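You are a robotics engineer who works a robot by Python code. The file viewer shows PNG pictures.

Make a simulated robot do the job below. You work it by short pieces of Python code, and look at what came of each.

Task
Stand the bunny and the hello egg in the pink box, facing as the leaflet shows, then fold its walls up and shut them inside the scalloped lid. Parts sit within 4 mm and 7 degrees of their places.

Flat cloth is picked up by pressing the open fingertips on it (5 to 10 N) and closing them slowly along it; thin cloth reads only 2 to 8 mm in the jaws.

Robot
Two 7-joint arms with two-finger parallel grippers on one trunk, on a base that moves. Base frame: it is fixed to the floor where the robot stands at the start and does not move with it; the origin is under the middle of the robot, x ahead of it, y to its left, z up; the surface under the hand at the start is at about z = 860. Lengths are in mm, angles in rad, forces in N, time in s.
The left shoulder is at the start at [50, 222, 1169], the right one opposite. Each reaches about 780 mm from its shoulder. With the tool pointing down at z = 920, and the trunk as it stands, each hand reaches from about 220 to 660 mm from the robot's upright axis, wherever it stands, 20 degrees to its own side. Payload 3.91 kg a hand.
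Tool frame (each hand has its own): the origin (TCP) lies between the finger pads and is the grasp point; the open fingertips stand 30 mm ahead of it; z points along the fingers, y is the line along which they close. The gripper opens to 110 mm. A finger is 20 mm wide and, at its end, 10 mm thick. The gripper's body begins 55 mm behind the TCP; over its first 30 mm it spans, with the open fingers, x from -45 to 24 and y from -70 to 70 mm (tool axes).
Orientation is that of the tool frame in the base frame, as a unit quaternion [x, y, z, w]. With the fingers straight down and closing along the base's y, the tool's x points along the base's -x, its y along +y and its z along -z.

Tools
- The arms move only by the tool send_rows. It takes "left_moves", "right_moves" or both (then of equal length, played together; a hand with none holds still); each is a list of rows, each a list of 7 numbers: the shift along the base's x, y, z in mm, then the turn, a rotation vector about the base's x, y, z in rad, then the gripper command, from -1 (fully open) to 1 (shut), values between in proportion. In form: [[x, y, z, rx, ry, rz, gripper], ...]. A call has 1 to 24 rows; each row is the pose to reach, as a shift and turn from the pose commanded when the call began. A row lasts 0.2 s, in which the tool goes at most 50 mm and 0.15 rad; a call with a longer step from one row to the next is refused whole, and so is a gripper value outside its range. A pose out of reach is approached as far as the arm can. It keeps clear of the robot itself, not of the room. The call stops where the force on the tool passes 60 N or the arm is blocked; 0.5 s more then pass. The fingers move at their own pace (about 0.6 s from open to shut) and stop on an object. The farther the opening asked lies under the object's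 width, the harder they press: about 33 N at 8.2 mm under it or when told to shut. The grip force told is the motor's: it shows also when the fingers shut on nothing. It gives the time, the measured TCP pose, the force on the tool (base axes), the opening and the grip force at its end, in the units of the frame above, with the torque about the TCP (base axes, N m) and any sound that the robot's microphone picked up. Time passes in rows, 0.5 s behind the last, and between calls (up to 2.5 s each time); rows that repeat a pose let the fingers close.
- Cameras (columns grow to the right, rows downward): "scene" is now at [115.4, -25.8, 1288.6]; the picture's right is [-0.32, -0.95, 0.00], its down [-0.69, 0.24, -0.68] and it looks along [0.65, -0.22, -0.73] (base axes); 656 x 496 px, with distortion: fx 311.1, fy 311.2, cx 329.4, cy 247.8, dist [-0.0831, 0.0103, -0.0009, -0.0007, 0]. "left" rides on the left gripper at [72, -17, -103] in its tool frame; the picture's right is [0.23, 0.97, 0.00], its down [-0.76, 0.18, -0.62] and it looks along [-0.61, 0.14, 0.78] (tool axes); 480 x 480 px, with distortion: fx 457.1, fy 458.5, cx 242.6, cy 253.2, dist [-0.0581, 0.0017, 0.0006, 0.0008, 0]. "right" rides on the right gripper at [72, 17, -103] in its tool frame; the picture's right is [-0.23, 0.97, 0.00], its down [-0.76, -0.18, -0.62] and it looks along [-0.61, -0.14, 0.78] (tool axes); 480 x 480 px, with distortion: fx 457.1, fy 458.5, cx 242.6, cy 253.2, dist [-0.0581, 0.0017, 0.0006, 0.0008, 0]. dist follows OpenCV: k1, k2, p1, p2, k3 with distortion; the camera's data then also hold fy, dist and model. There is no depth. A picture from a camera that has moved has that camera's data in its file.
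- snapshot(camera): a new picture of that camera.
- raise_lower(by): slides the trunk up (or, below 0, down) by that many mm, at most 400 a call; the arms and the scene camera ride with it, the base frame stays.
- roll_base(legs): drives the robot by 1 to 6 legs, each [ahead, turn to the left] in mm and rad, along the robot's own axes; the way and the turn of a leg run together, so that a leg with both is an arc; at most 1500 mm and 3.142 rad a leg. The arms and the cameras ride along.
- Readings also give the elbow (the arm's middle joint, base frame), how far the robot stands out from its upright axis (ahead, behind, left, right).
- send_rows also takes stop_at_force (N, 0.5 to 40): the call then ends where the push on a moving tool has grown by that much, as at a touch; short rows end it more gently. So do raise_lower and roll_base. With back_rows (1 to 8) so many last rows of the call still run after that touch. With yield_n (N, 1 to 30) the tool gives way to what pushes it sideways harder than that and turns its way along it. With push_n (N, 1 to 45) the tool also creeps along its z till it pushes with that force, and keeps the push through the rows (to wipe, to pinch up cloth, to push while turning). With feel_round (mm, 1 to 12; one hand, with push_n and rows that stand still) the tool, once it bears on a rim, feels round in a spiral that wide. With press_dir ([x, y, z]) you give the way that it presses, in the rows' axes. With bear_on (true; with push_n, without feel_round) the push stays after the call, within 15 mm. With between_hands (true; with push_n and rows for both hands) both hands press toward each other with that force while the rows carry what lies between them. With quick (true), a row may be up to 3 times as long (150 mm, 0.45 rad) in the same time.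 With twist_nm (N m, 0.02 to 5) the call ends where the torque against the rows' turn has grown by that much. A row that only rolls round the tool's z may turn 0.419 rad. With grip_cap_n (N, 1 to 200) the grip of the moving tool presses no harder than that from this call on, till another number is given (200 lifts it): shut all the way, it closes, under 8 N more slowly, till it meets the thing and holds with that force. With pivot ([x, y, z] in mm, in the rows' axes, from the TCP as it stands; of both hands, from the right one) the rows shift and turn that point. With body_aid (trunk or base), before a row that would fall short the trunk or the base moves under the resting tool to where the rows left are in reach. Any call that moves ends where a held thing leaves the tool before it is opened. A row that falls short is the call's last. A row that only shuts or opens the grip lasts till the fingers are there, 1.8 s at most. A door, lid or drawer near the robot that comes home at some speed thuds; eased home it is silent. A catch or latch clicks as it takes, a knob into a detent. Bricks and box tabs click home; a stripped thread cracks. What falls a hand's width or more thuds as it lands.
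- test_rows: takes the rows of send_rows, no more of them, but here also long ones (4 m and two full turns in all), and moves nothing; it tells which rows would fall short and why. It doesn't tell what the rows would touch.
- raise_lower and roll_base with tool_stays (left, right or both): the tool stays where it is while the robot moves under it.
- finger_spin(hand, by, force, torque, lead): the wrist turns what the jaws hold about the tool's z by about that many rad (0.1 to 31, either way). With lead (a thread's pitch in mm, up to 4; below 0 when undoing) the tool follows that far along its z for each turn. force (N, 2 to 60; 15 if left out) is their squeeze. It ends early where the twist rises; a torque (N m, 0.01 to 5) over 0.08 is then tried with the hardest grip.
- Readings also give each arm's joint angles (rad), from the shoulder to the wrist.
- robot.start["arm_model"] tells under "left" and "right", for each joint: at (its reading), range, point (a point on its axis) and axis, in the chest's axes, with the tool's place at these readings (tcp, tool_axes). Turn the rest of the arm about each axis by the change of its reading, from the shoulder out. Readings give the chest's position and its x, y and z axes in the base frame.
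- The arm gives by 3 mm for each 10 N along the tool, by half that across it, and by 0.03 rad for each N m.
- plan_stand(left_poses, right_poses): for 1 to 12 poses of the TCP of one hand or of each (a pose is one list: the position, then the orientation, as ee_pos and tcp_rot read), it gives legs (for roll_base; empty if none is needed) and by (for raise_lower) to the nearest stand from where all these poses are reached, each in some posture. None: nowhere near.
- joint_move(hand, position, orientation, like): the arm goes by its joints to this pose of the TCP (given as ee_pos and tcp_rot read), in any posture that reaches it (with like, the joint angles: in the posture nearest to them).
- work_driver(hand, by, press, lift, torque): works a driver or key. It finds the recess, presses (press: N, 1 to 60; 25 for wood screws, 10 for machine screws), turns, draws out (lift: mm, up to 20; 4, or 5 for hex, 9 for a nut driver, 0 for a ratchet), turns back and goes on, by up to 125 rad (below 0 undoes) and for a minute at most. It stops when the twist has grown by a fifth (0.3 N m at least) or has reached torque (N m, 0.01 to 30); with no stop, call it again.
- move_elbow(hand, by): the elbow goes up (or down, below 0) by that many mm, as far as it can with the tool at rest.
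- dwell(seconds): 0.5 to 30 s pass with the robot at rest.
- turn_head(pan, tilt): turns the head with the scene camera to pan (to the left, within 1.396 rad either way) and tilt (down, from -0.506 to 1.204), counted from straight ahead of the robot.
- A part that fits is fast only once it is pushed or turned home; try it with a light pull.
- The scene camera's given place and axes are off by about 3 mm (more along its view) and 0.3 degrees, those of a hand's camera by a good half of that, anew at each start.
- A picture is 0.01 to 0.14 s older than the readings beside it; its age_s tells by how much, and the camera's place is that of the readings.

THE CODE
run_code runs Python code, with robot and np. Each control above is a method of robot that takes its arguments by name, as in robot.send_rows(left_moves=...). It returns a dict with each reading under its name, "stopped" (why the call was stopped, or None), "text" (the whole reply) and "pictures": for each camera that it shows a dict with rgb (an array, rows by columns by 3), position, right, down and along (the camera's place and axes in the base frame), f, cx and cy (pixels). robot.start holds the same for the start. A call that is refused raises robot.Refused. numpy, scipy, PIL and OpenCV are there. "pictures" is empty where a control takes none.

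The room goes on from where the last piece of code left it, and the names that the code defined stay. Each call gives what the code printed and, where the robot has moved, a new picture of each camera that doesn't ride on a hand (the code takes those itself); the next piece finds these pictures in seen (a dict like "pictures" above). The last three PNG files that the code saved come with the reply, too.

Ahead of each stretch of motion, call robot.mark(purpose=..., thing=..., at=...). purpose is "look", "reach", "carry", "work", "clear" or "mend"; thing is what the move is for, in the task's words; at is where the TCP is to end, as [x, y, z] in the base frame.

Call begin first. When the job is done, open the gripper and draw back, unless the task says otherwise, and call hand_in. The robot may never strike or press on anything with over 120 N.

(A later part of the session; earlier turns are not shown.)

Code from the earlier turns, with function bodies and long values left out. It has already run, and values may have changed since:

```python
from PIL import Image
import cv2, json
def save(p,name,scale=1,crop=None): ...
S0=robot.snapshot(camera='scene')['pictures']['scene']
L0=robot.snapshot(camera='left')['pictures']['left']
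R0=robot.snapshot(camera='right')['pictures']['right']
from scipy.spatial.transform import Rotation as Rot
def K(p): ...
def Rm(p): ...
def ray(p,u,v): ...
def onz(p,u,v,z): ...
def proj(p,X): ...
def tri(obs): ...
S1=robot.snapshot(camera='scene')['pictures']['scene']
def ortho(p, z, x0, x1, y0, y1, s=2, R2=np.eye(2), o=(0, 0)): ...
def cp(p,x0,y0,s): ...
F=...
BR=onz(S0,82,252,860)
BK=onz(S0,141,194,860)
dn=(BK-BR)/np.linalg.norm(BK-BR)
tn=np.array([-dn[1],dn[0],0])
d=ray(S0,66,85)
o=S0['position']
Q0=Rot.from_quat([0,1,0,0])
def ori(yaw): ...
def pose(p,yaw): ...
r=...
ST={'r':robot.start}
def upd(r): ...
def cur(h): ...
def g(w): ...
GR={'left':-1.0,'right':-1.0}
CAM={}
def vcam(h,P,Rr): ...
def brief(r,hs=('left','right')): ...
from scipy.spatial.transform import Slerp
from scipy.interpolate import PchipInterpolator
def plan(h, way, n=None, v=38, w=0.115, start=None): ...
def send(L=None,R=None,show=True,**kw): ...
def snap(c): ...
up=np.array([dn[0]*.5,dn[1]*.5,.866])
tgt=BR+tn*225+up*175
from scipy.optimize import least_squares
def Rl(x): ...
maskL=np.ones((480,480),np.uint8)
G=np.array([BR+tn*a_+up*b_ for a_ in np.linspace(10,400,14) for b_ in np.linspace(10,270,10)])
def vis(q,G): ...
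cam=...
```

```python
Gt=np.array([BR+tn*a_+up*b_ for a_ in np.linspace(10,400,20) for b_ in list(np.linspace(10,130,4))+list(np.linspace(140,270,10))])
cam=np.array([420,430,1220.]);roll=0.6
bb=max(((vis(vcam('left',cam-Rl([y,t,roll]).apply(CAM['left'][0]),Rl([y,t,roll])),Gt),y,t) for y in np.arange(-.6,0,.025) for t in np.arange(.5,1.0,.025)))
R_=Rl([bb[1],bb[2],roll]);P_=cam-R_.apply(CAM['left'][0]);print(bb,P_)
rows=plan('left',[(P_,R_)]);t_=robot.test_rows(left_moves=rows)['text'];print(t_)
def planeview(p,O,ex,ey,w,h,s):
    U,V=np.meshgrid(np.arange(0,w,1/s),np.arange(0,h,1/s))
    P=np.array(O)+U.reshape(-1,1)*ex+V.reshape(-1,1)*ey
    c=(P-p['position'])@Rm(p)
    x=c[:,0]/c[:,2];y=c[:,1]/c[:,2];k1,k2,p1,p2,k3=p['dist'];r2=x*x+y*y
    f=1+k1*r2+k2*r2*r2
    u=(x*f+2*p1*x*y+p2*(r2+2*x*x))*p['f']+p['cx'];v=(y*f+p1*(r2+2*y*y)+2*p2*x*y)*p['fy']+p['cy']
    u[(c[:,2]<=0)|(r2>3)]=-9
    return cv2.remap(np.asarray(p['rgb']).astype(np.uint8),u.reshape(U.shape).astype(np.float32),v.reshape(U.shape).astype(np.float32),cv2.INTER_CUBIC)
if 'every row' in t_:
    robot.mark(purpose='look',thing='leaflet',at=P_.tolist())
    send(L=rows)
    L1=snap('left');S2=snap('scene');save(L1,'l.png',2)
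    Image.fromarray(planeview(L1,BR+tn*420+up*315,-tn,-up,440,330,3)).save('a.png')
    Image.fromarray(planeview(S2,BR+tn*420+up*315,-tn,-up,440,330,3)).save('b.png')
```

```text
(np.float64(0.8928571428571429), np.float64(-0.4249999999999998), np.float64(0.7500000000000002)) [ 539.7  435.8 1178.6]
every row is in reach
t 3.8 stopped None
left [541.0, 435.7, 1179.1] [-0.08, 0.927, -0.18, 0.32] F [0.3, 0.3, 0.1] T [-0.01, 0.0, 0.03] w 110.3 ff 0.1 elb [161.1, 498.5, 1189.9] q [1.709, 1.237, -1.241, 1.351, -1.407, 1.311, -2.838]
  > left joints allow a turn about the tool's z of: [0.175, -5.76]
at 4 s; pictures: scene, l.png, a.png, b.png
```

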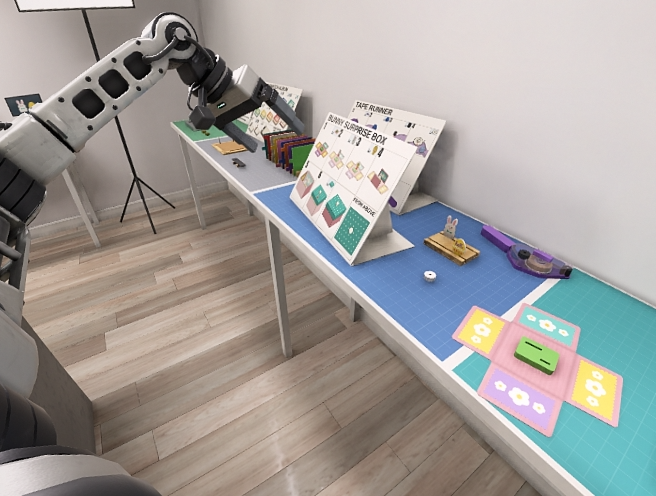

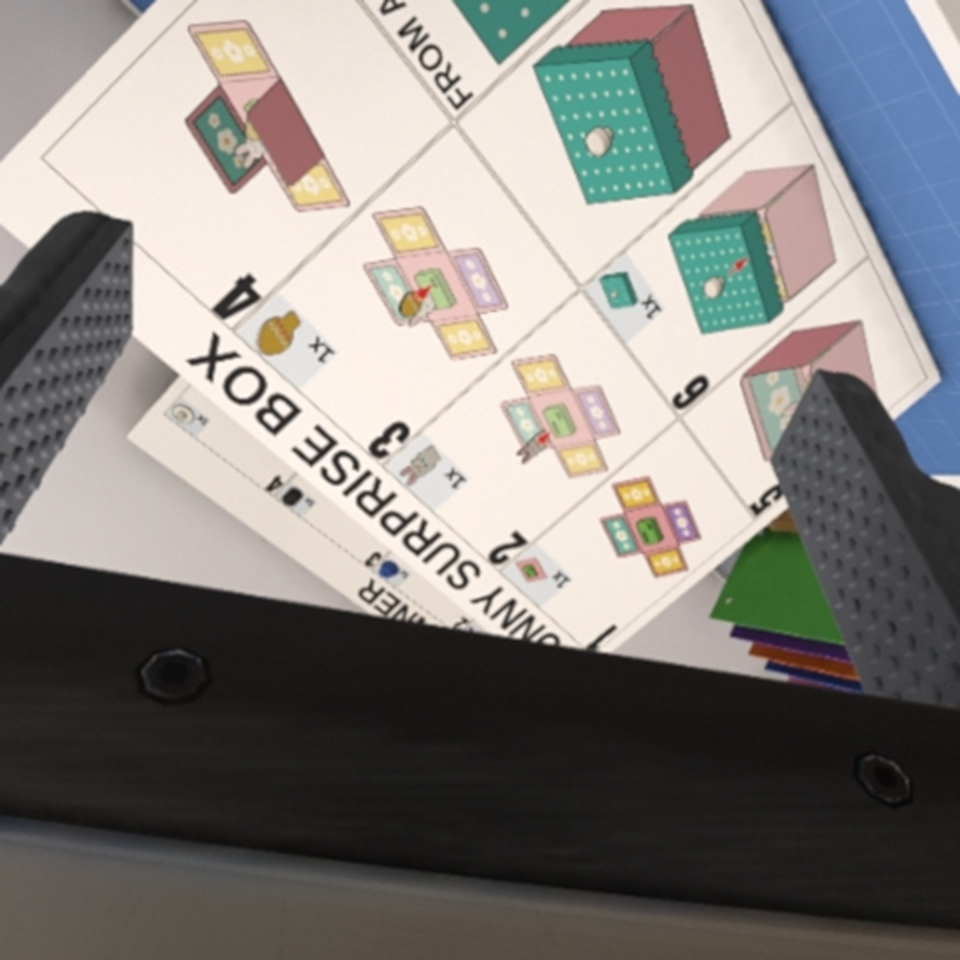

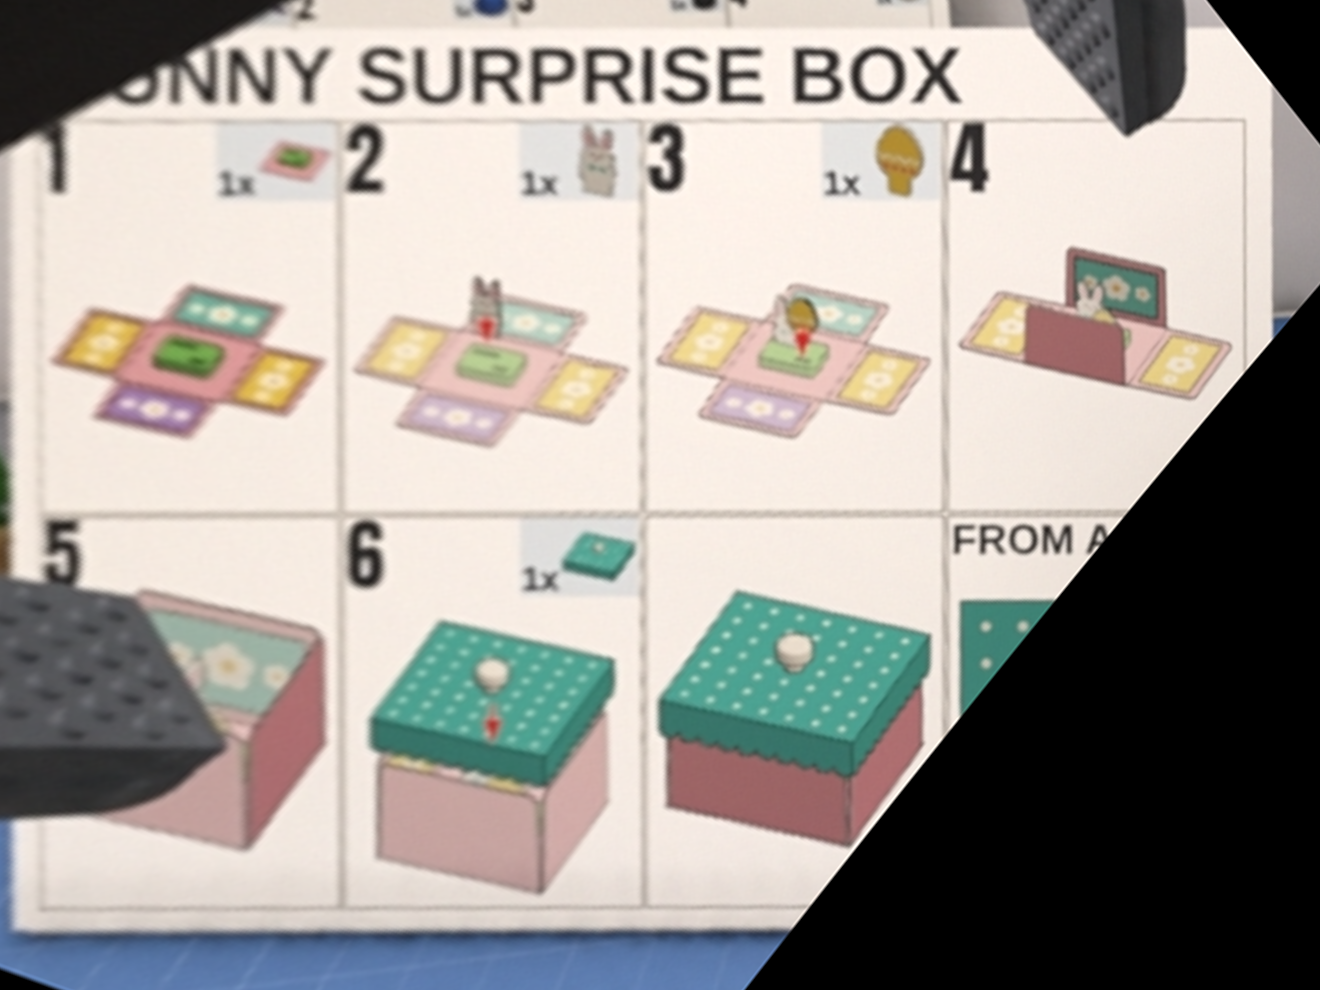

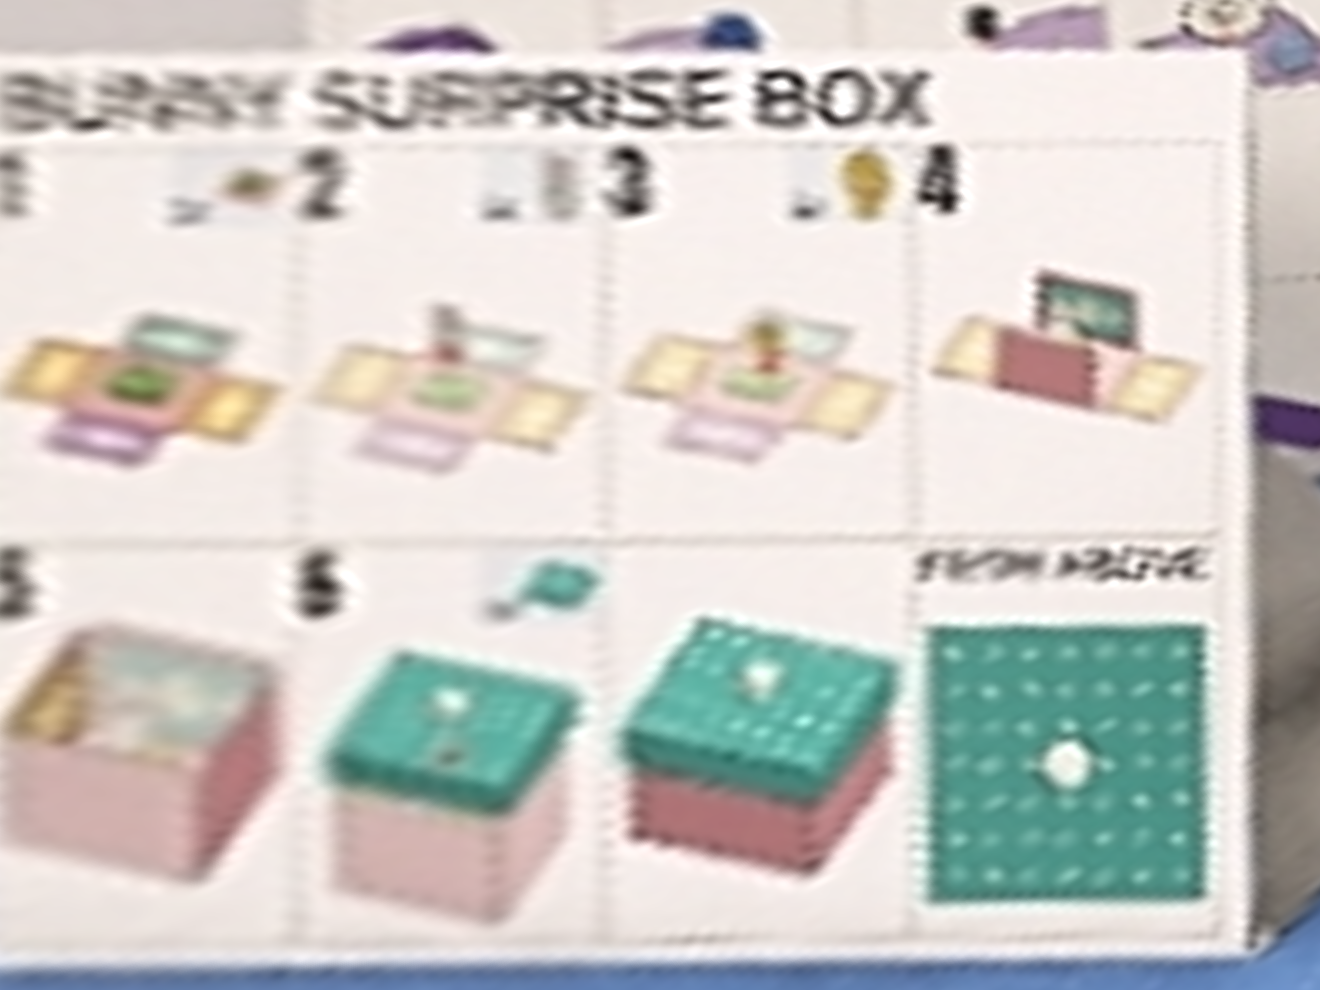

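```python
def snapn(c,n=6):
    ps=[snap(c) for _ in range(n)];p=dict(ps[-1]);p['rgb']=np.mean([np.asarray(q['rgb'],float) for q in ps],0).round().astype(np.uint8);return p
L1=snapn('left',10);S2=snapn('scene',6)
O=BR+tn*420+up*315
Image.fromarray(planeview(L1,O-tn*140-up*38,-tn,-up,180,105,8)).save('a.png')
Image.fromarray(planeview(L1,O-tn*315-up*72,-tn,-up,100,70,12)).save('b.png')
save(S2,'c.png',14,(415,205,490,275))
```

```text
at 4 s; pictures: a.png, b.png, c.png
```

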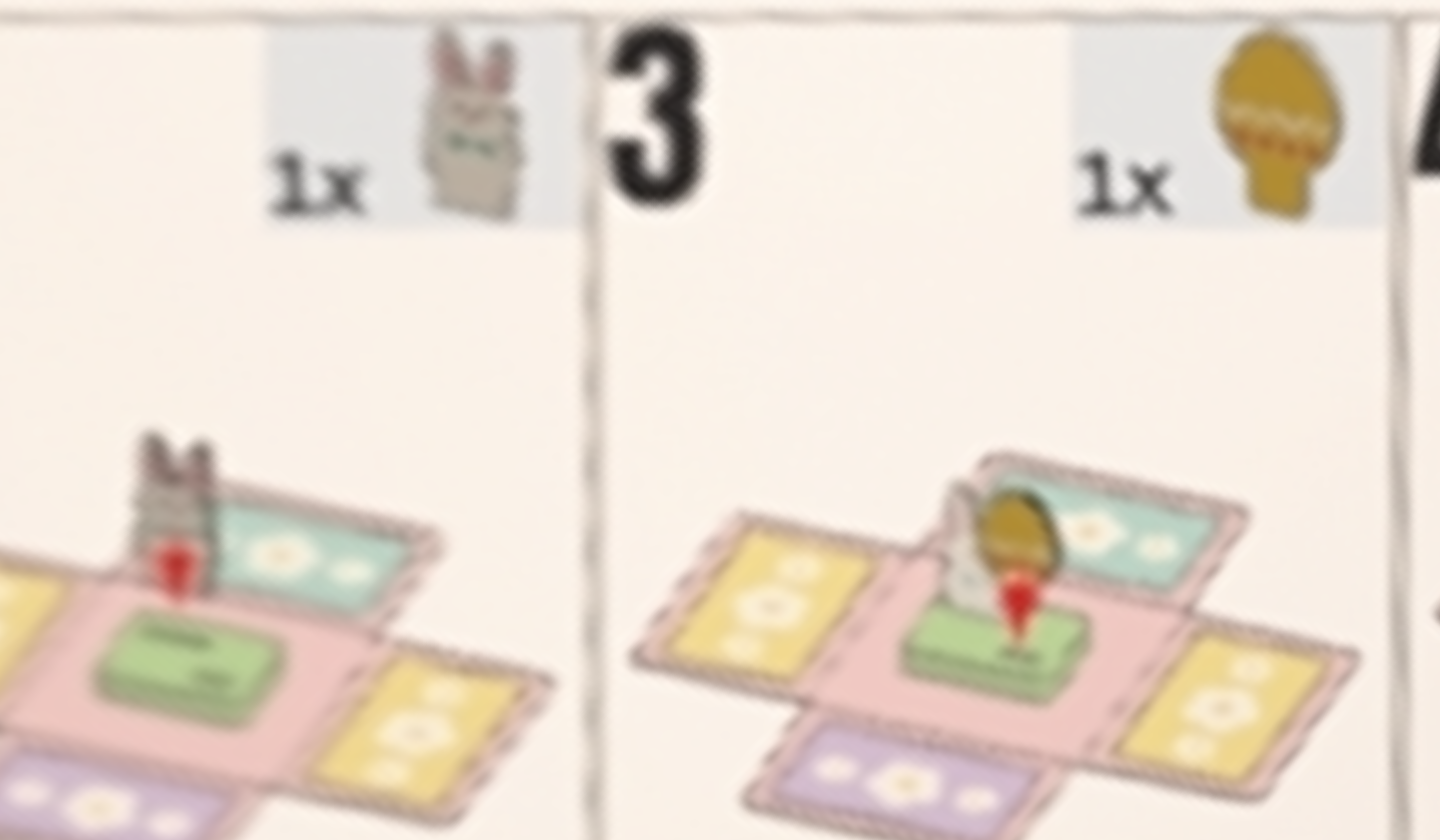

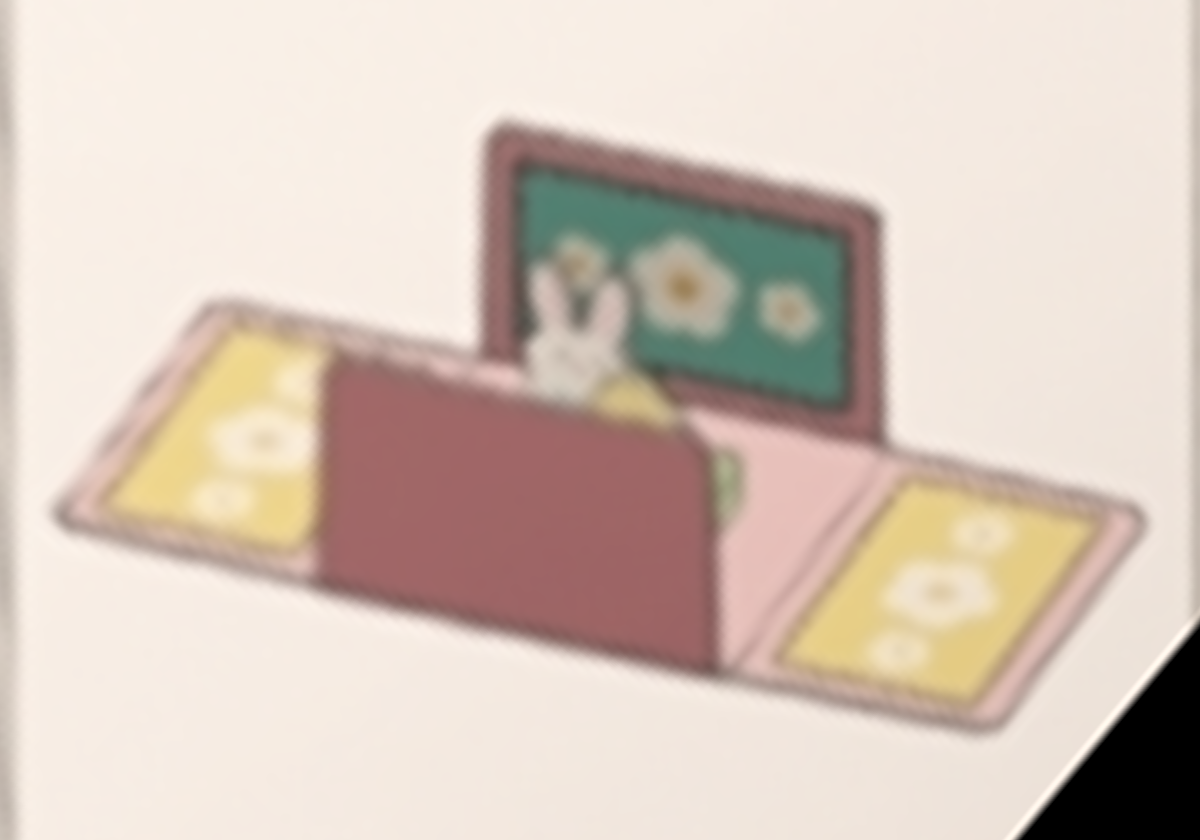

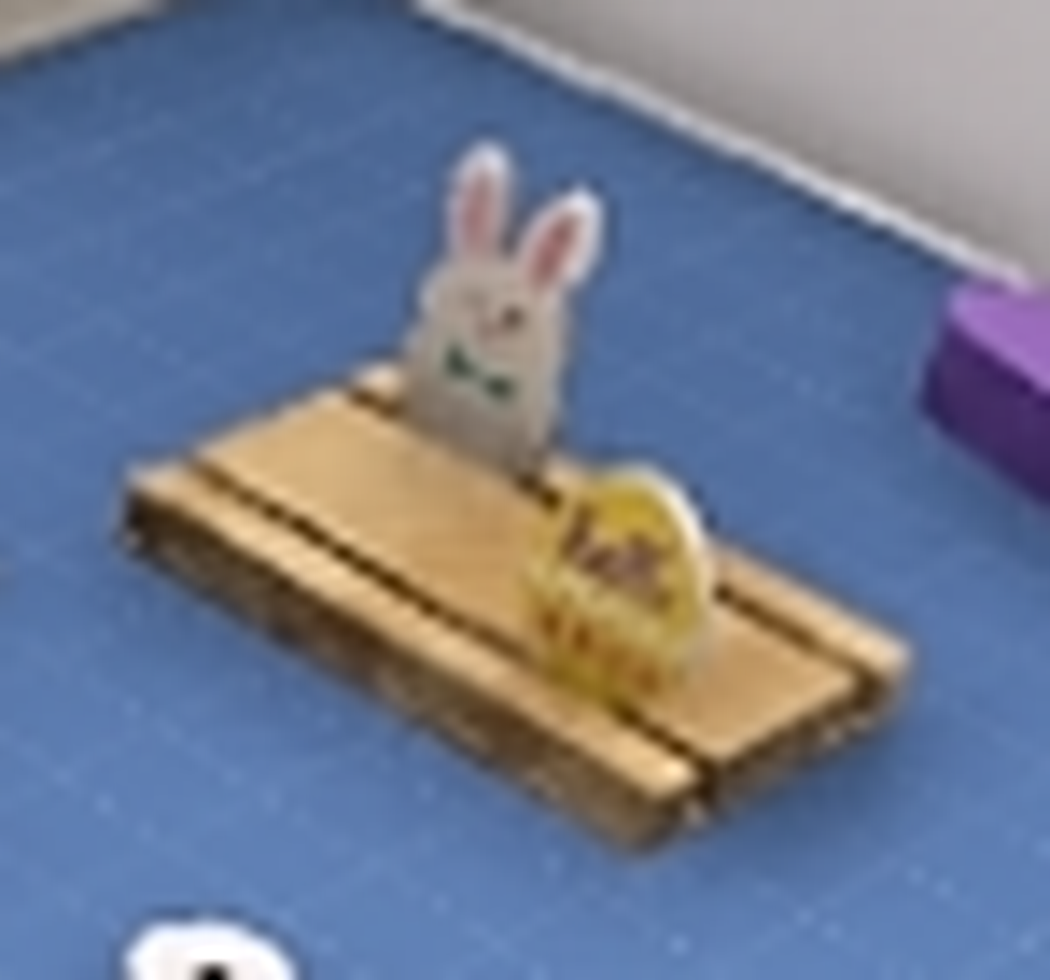

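```python
rows=plan('left',[([440,250,1130],ori(1.631))]);t_=robot.test_rows(left_moves=rows)['text'];print(len(rows),t_)
if 'every row' in t_:
    robot.mark(purpose='reach',thing='bunny',at=[693,-9,1130])
    r=send(L=rows)
    e=np.array(r['left_elbow']);print('elbow after drive',Rot.from_rotvec([0,0,-.45]).apply(e)+[188,-43,0])
```

```text
15 every row is in reach
t 7.1 stopped None
left [438.6, 249.5, 1129.8] [0.73, -0.683, 0.001, -0.004] F [0.4, -0.7, 0.5] T [0.0, 0.02, -0.01] w 110.3 ff 0.1 elb [241.6, 442.7, 1238.9] q [1.922, 0.894, -1.543, 1.696, -1.314, 1.838, -0.667]
  > left joints allow a turn about the tool's z of: [2.269, -3.665]
elbow after drive [ 598.1  250.5 1238.9]
at 7 s; pictures: scene
```

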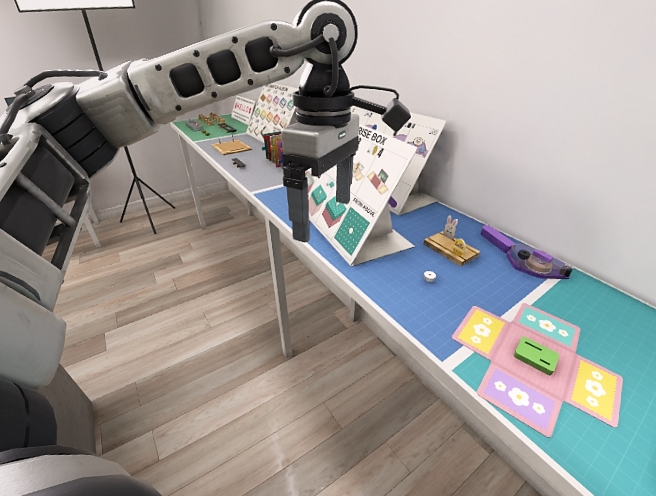

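```python
robot.mark(purpose='reach',thing='bunny',at=[693,-9,1130])
r=upd(robot.roll_base(legs=[[195,-0.45]]));print(r['text'])
robot.mark(purpose='look',thing='pink box and bunny',at=list(r['left_ee_pos']))
r=upd(robot.turn_head(pan=0.25,tilt=0.95))
S3=snapn('scene',5);L2=snapn('left',3);R2=snapn('right',3)
save(S3,'s.png',2);save(L2,'l.png',2);save(R2,'r.png',2)
```

```text
t: 9.1
left_ee_pos: [690.9, -14.8, 1129.8]
left_tcp_rot: [-0.554, 0.832, 0.001, -0.001]
left_wrist_force: [0.3, 0.1, 0.4]
left_torque: [0.03, -0.03, -0.01]
left_gripper_width: 110.3
left_finger_force: 0.1
left_joint angles: [1.918, 0.892, -1.541, 1.688, -1.309, 1.841, -0.672]
left_elbow: [596.0, 243.1, 1237.1]
right_ee_pos: [418.0, -374.3, 1144.7]
right_tcp_rot: [0.227, 0.974, 0.0, 0.0]
right_wrist_force: [0.1, 0.6, -0.3]
right_torque: [0.03, -0.01, 0.0]
right_gripper_width: 109.9
right_finger_force: 0.1
right_joint angles: [1.705, 0.848, -1.133, 2.014, -1.234, 2.009, -1.88]
right_elbow: [223.2, -547.1, 1207.6]
trunk travel left (down, up): [-411.0, 71.0]
robot x, y, heading: [188.4, -42.7, -0.462]
stands out: [510.0, 293.0, 504.0, 502.0]
chest position: [187.1, -44.7, 1169.8]
chest axes: [[0.8965, -0.443, -0.0003], [0.443, 0.8965, 0.0002], [0.0001, -0.0003, 1.0]]
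head pan, tilt: [0.552, 0.6]
at 10 s; pictures: scene, s.png, l.png, r.png
```

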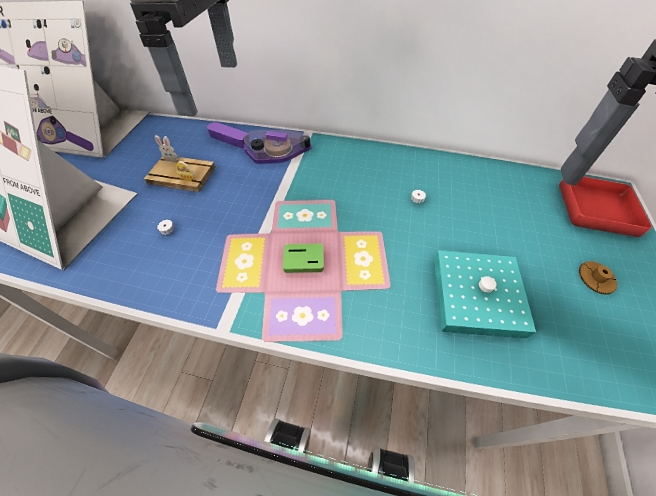

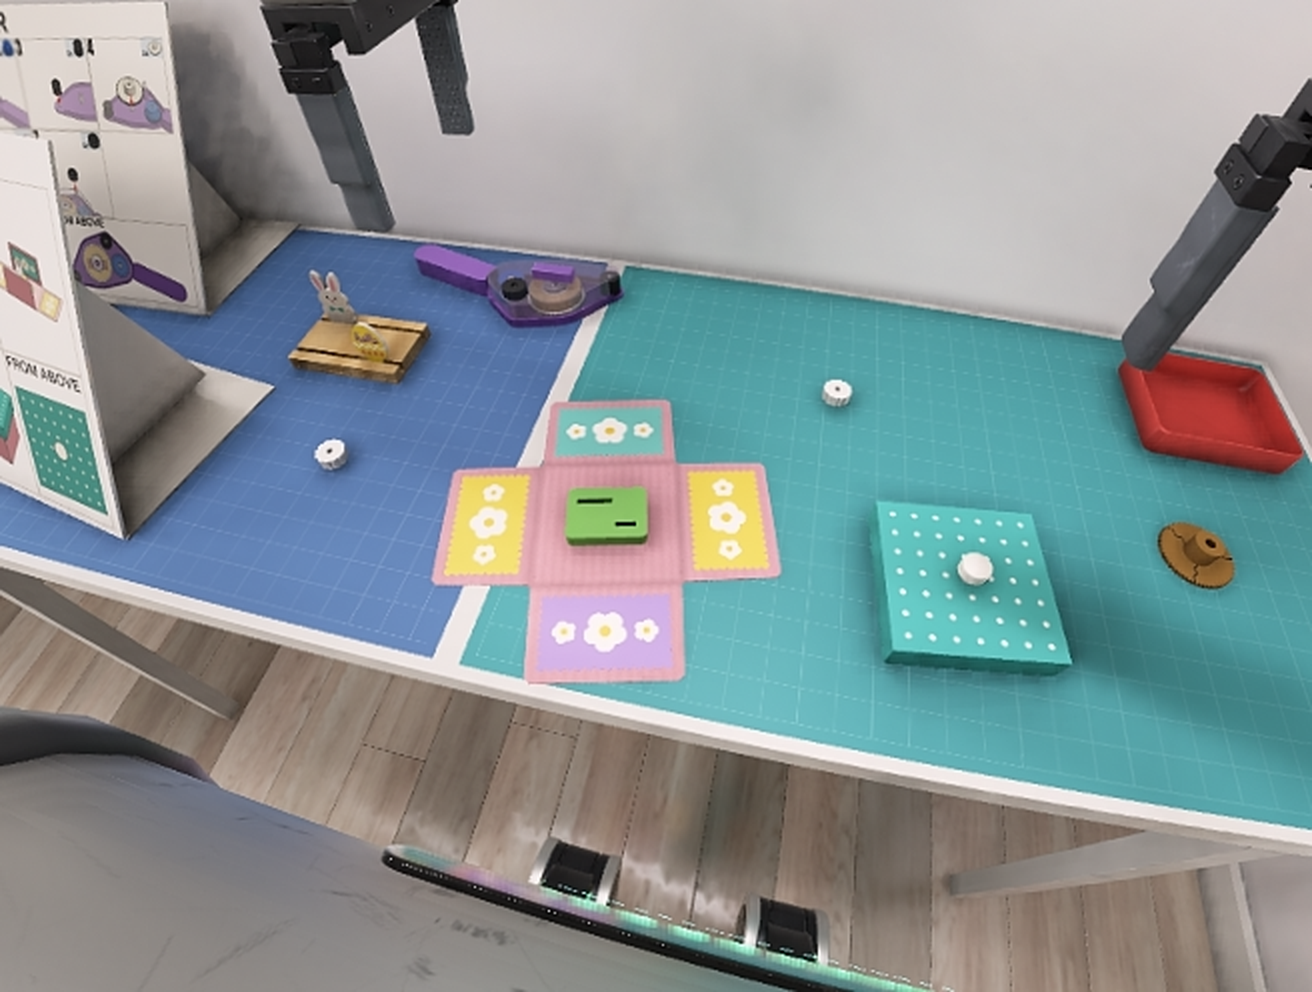

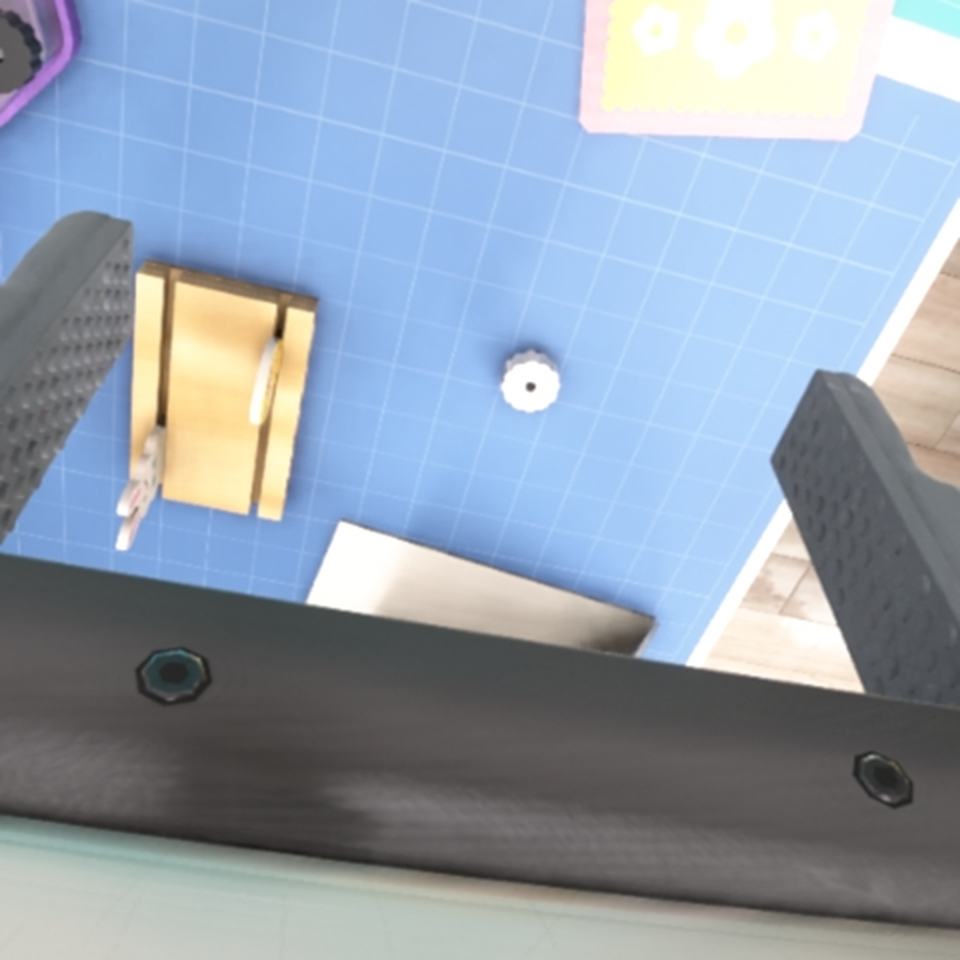

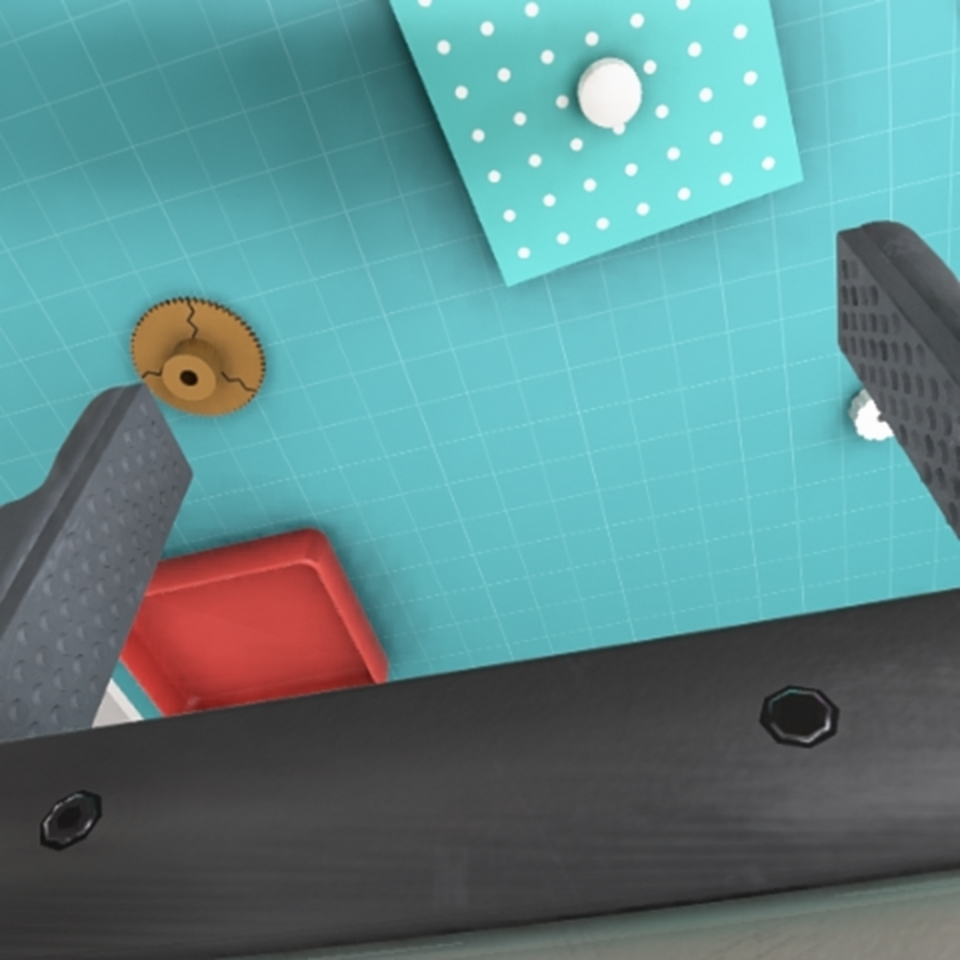

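```python
ST_L2=dict(ST['r'])
save(S3,'a.png',10,(125,125,235,245))
save(L2,'b.png',6,(40,120,200,290))
save(S3,'c.png',6,(205,190,405,350))
```

```text
at 10 s; pictures: a.png, b.png, c.png
```

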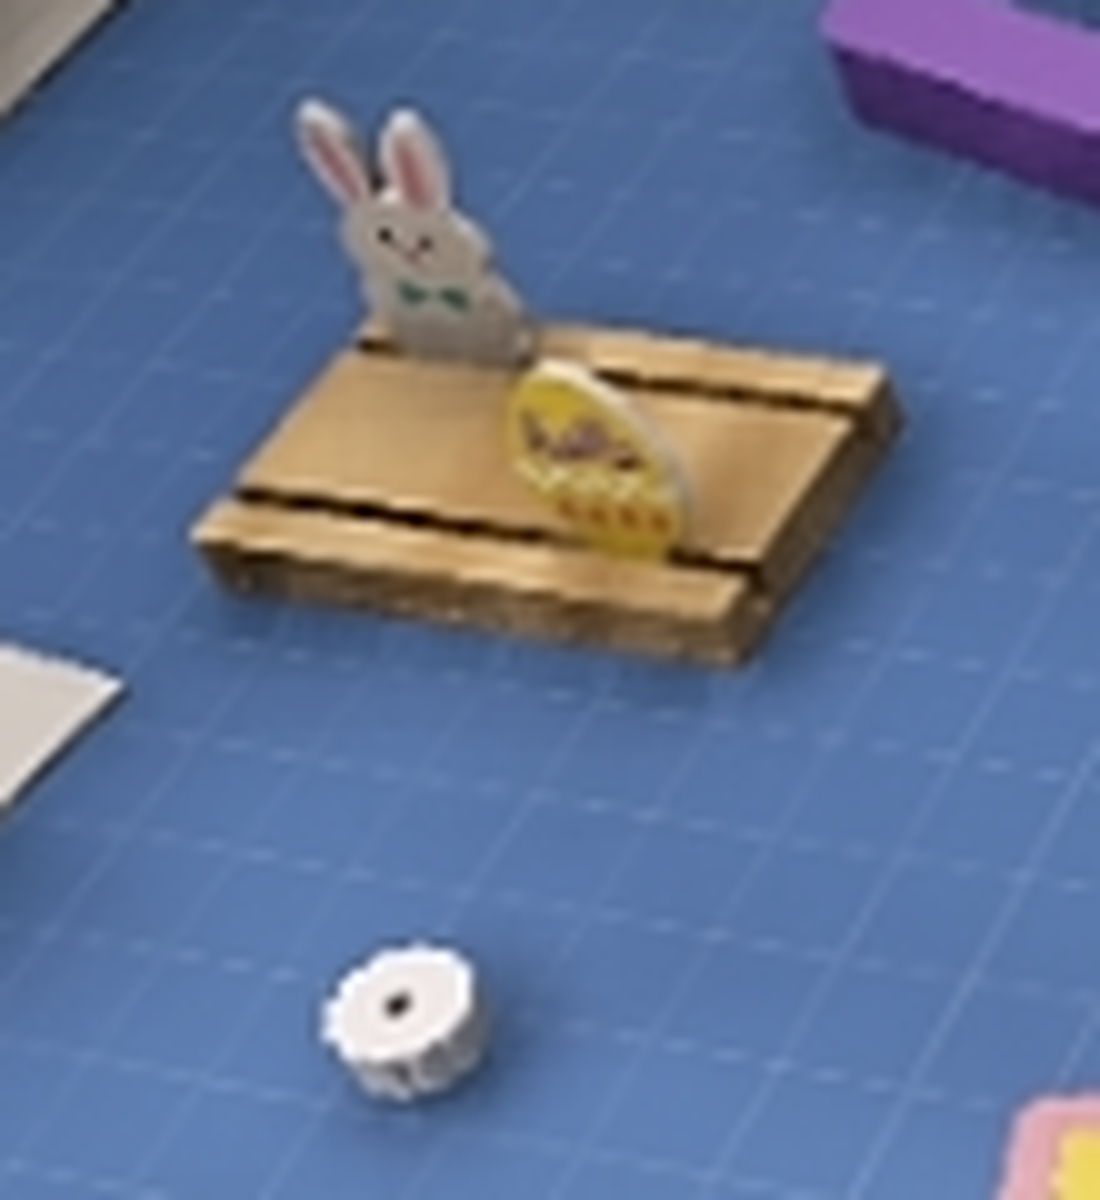

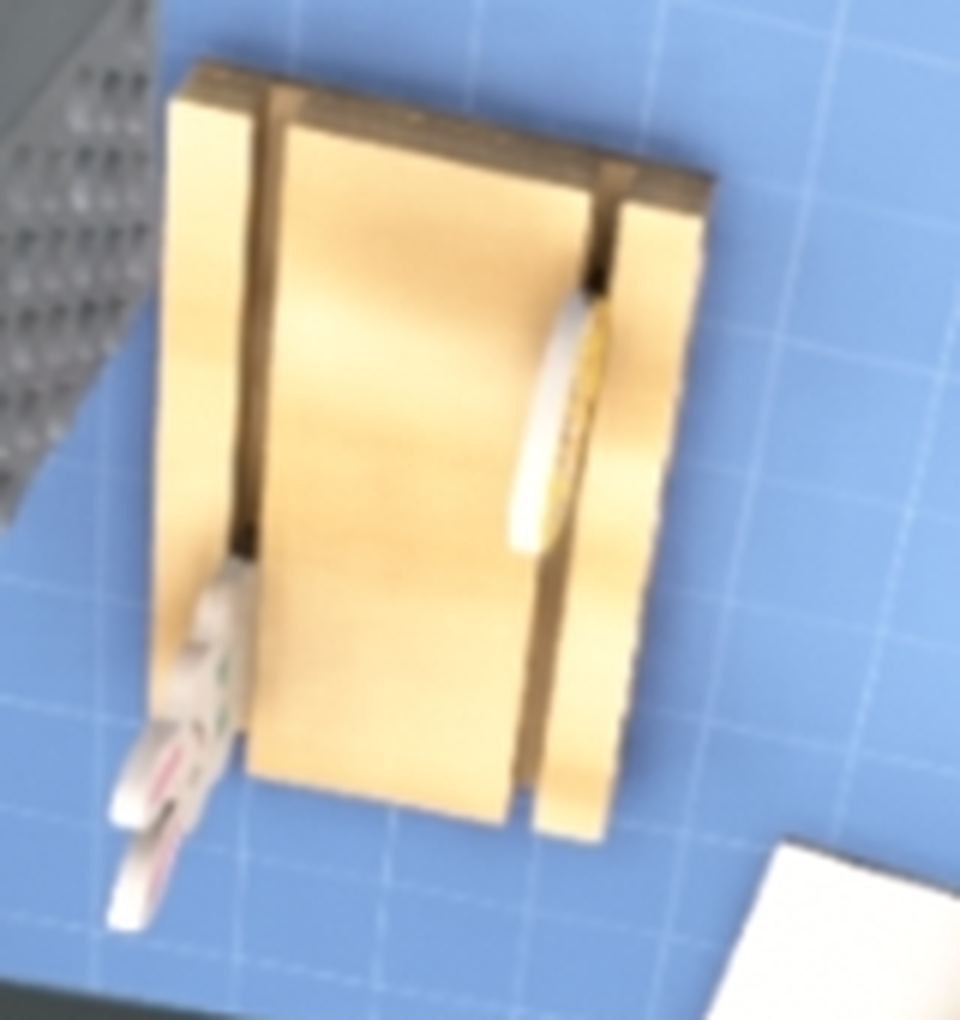

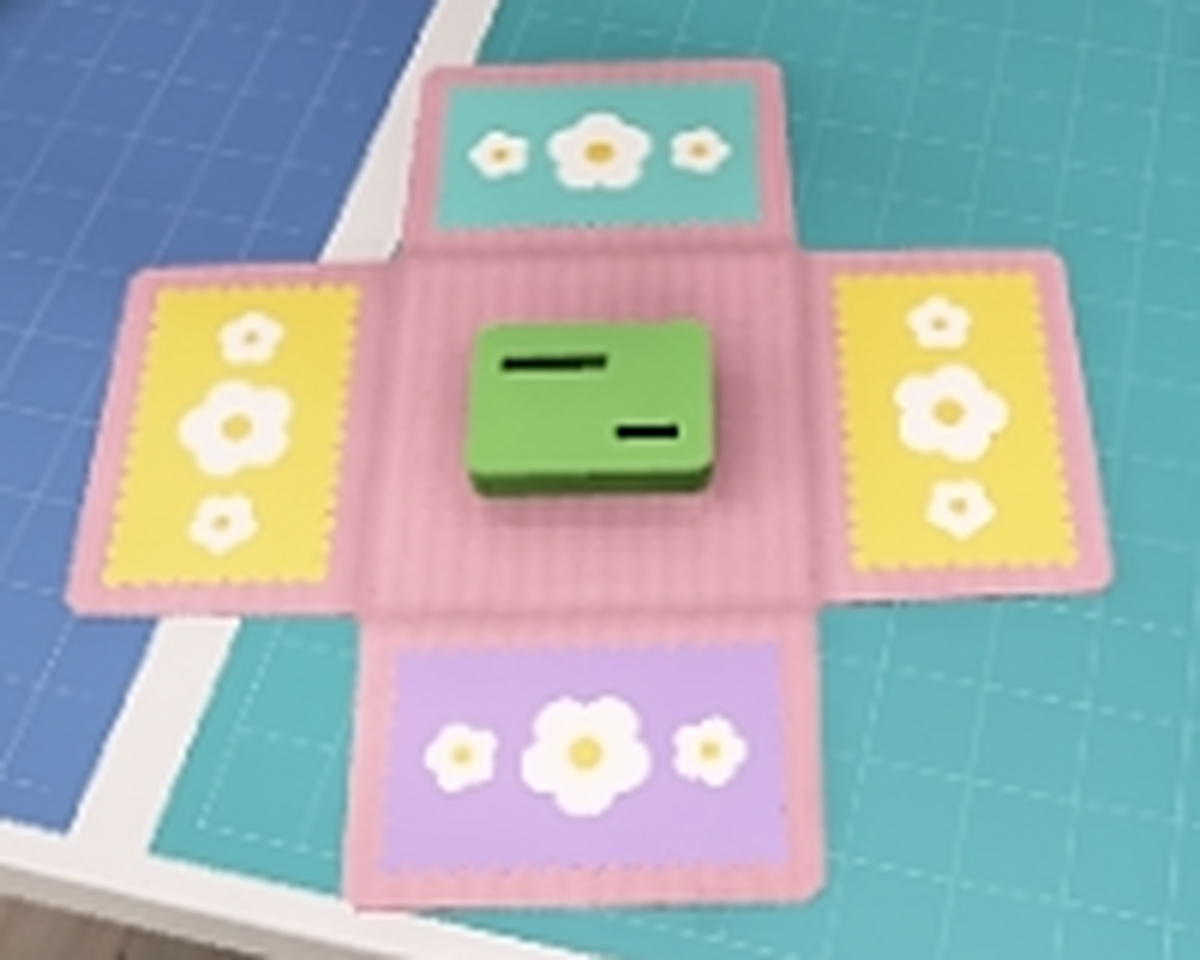

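```python
from collections import defaultdict
OBS=defaultdict(list);PIC={}
def reg(name,p,cam): p['name']=name;p['cam']=cam;PIC[name]=p;return p
for n_,p_,c_ in (('S0',S0,'scene'),('S1',S1,'scene'),('S3',S3,'scene'),('L0',L0,'left'),('L2',L2,'left'),('R0',R0,'right'),('R2',R2,'right')): reg(n_,p_,c_)
def add(f,**kw):
    for k,(U,V) in kw.items():
        o=f(U,V);OBS[k]=[x for x in OBS[k] if x[0]['name']!=o[0]['name']]+[o]
for k,o in F.items(): OBS[k]=list(o)
add(cp(S3,205,190,6),purC=(585,753),purR=(710,750),purL=(461,755),yRC=(948,411),yRn=(958,506),yRf=(938,323),tC=(599,152),tR=(699,150),tL=(499,154),yLC=(237,427),yLn=(222,523),yLf=(251,338),s1L=(501,364),s1R=(607,361),s2L=(616,432),s2R=(679,431),cNR=(818,606),cFR=(799,251),cFL=(400,261),cNL=(359,614))
add(cp(S3,125,125,10),w1=(398,1004),rNL=(190,535),rNR=(722,615),rFR=(886,371),leafBK=(125,686),earL=(312,103),earR=(402,114))
add(cp(L2,40,120,6),rNL=(603,843),rNR=(703,217),rFR=(170,98),leafBK=(781,841),earL=(126,918),earR=(130,810))
add(cp(L2,0,0,2),w1=(530.5,386.5),yLC=(735,33),yLn=(815,35),yLf=(656,29))
add(cp(L0,0,0,2),w1=(268.5,585))
add(cp(S0,0,30,5),w1=(849,915),leafBK=(707,822),rNL=(734,764),rFR=(1029,686),earL=(787,581),earR=(826,583))
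add(cp(S1,415,205,14),rNL=(120,478),rFR=(912,657),earL=(487,146),earR=(585,193))
add(cp(S0,200,170,6),w2=(1046,42));add(cp(R0,0,0,2),w2=(382.5,661));add(cp(S3,0,0,2),w2=(837.5,389))
add(cp(R0,0,0,2),dFL=(322,472),dFL2=(287,469.5),dFL3=(252,467.5),dNL=(316.5,277),dNR=(73.5,261),dML=(319.5,382))
add(cp(R2,0,0,2),dFL=(768.5,163),dFL2=(726,178.5),dFL3=(684.5,193.5),dFR=(523.5,252),dML=(740,32))
add(cp(S3,0,0,2),dFL=(892.5,514.5),dFR=(1023,524.5),dNL=(907,635),dNR=(1051.5,646.5))
def corr(p,m,e=np.zeros(6)):
    q=dict(p);A=Rm(p);U,_,Vt=np.linalg.svd(A);A=U@Vt
    q['position']=p['position']+A@(m[:3]+e[:3]);A=A@Rot.from_rotvec(m[3:]+e[3:]).as_matrix()
    q.update(right=A[:,0],down=A[:,1],along=A[:,2]);return q
def pj(p,X):
    c=(np.atleast_2d(X)-p['position'])@Rm(p)
    x=c[:,0]/c[:,2];y=c[:,1]/c[:,2];k1,k2,p1,p2,k3=p['dist'];r2=x*x+y*y;f=1+k1*r2+k2*r2*r2
    return np.c_[(x*f+2*p1*x*y+p2*(r2+2*x*x))*p['f']+p['cx'],(y*f+p1*(r2+2*y*y)+2*p2*x*y)*p['fy']+p['cy']]
MS={'scene':np.array([2,2,3.5,.004,.004,.004]),'left':np.array([1.2,1.2,2,.0025,.0025,.0025]),'right':np.array([1.2,1.2,2,.0025,.0025,.0025])}
ES=np.array([.8,.8,.8,.002,.002,.002])
EXTRA=[]
def BA(show=True):
    global PT,MNT,CP
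    names=[k for k in OBS if len(OBS[k])>1];pics=list(PIC);cams=list(MS)
    X0=np.array([tri(OBS[k])[0] for k in names])
    per={n:([i for i,k in enumerate(names) for o in OBS[k] if o[0]['name']==n],np.array([o[1:] for k in names for o in OBS[k] if o[0]['name']==n])) for n in pics}
    def un(x): return x[:18].reshape(3,6),x[18:18+6*len(pics)].reshape(-1,6),x[18+6*len(pics):].reshape(-1,3)+X0
    def f(x):
        M,E,X=un(x);res=[M.ravel(),E.ravel()]
        for j,n in enumerate(pics):
            if not len(per[n][0]): continue
            p=PIC[n];q=corr(p,M[cams.index(p['cam'])]*MS[p['cam']],E[j]*ES)
            res.append(((pj(q,X[per[n][0]])-per[n][1])/(0.3 if p['cam']=='scene' else 0.5)).ravel())
        D=dict(zip(names,X))
        for fn in EXTRA: res.append(np.ravel(fn(D)))
        return np.concatenate(res)
    s=least_squares(f,np.zeros(18+6*len(pics)+X0.size),loss='soft_l1',f_scale=2.5)
    M,E,X=un(s.x);PT=dict(zip(names,X));MNT={c:M[i]*MS[c] for i,c in enumerate(cams)}
    CP={n:corr(PIC[n],MNT[PIC[n]['cam']],E[j]*ES) for j,n in enumerate(pics)}
    if show:
        print('cost',s.cost,len(s.fun)-len(s.x));print(M);print(dict(zip(pics,E)))
        for k in names: print(k,PT[k],round(max(np.linalg.norm(pj(CP[o[0]['name']],PT[k])[0]-o[1:]) for o in OBS[k]),1))
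BA()
```

```text
cost 31.10925630404406 126
[[ 0.9 -0.9 -1.   0.8  1.2 -0.1]
 [ 1.1  0.4 -0.1  0.   0.7 -0.1]
 [-0.8 -0.6  1.   0.3 -0.4  0.3]]
{'S0': array([-0.2, -0.3, -0.4,  0.3, -0. , -0.2]), 'S1': array([ 0.5,  0.5,  0.3, -0.4,  0.4,  0.4]), 'S3': array([ 0. , -0.6, -0.1,  0.4,  0.1, -0.3]), 'L0': array([ 0.5, -0.2,  0.1,  0.2,  0.6, -0. ]), 'L2': array([ 0.2,  0.5, -0.2, -0.2, -0. , -0. ]), 'R0': array([-0.1, -0.2,  0.4,  0.1,  0.1,  0.1]), 'R2': array([-0.3, -0.1, -0. ,  0.2, -0.4,  0.1])}
purC [482.3 -80.6 860.6] 0.3
purR [ 476.8 -110.3  861. ] 0.2
yRC [ 560.4 -194.3  860.8] 0.2
yRn [ 530.6 -188.5  860.9] 0.2
yRf [ 590.  -199.6  860.8] 0.2
tC [ 673.1 -116.3  861.3] 0.1
tR [ 667.5 -145.9  861.5] 0.2
tL [678.4 -86.5 861.3] 0.2
yLC [595.7  -3.  860.8] 0.1
s1L [592.1 -76.9 873.8] 0.1
s1R [ 587.1 -104.7  874. ] 0.2
s2L [ 564.4 -103.2  873.4] 0.3
s2R [ 561.5 -119.2  873.2] 0.2
cNR [ 509.1 -145.1  861.7] 0.9
cFR [ 623.  -166.   862.4] 0.9
cFL [643.3 -52.4 862. ] 0.8
cNL [532.4 -30.7 859.1] 0.4
yLn [565.7   2.3 860.9] 0.1
yLf [625.1  -8.8 860.7] 0.1
w1 [692.  130.  872.9] 0.2
rNL [829.  186.6 873.6] 0.3
rNR [779.3  76.6 874.2] 0.0
rFR [849.3  46.1 872.5] 0.3
leafBK [803.  201.5 860.7] 0.3
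earL [876.6 141.9 935.3] 0.3
earR [867.6 122.9 935.4] 0.3
w2 [ 670.5 -333.6  873.1] 0.2
dFL [ 518.9 -315.9  886.8] 0.4
dFL2 [ 513.3 -332.1  887.5] 0.1
dFL3 [ 507.9 -348.   888.1] 0.1
dNL [ 424.4 -285.9  881.9] 0.0
dNR [ 391.6 -382.9  884.3] 0.0
dML [ 470.7 -300.4  886.9] 0.2
dFR [ 485.6 -411.8  891.1] 0.2
at 10 s; pictures: none, as the robot has not moved
```

```python
LC=tri([(CP['S3'],25,69),(CP['S0'],66,85),(CP['S1'],419,147)]);print(LC);LC=LC[0]
YR=-0.424
rows=plan('left',[([800,60,1085],ori(YR+np.pi/2),60),([872,132.4,1012],None,36)],v=34);t_=robot.test_rows(left_moves=rows)['text'];print(len(rows),t_)
def segd(a,b,p):
    t=np.clip((p-a)@(b-a)/((b-a)@(b-a)),0,1);return np.linalg.norm(a+t*(b-a)-p)
def hs(c,name,n=4):
    p=reg(name,snapn(c,n),c);p['st']=dict(ST['r']);p['st'].pop('pictures',None);return p
if 'every row' in t_:
    robot.mark(purpose='reach',thing='bunny',at=[872,132.4,1012])
    r=send(L=rows)
    L3=hs('left','L3');save(L3,'l.png',2);save(L3,'a.png',5,(120,0,360,200))
    print('forearm axis to leaflet corner',segd(np.array(r['left_elbow']),cur('left')[0]+[0,0,190],LC))
```

```text
(array([ 760.5,  218.4, 1126.4]), [array([-0.3,  0.1]), array([0.7, 0.1]), array([-0.3, -0.2])])
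9 every row is in reach
t 13.1 stopped None
left [873.4, 131.7, 1013.0] [-0.542, 0.84, 0.0, 0.001] F [-0.6, -0.7, 0.4] T [0.0, 0.0, 0.0] w 34.9 ff 0.0 elb [606.3, 243.6, 1184.8] q [1.656, 0.908, -1.607, 0.916, -1.55, 1.627, -1.527]
  > left joints allow a turn about the tool's z of: [1.396, -4.538]
forearm axis to leaflet corner 76.91762088067235
at 13 s; pictures: scene, l.png, a.png
```

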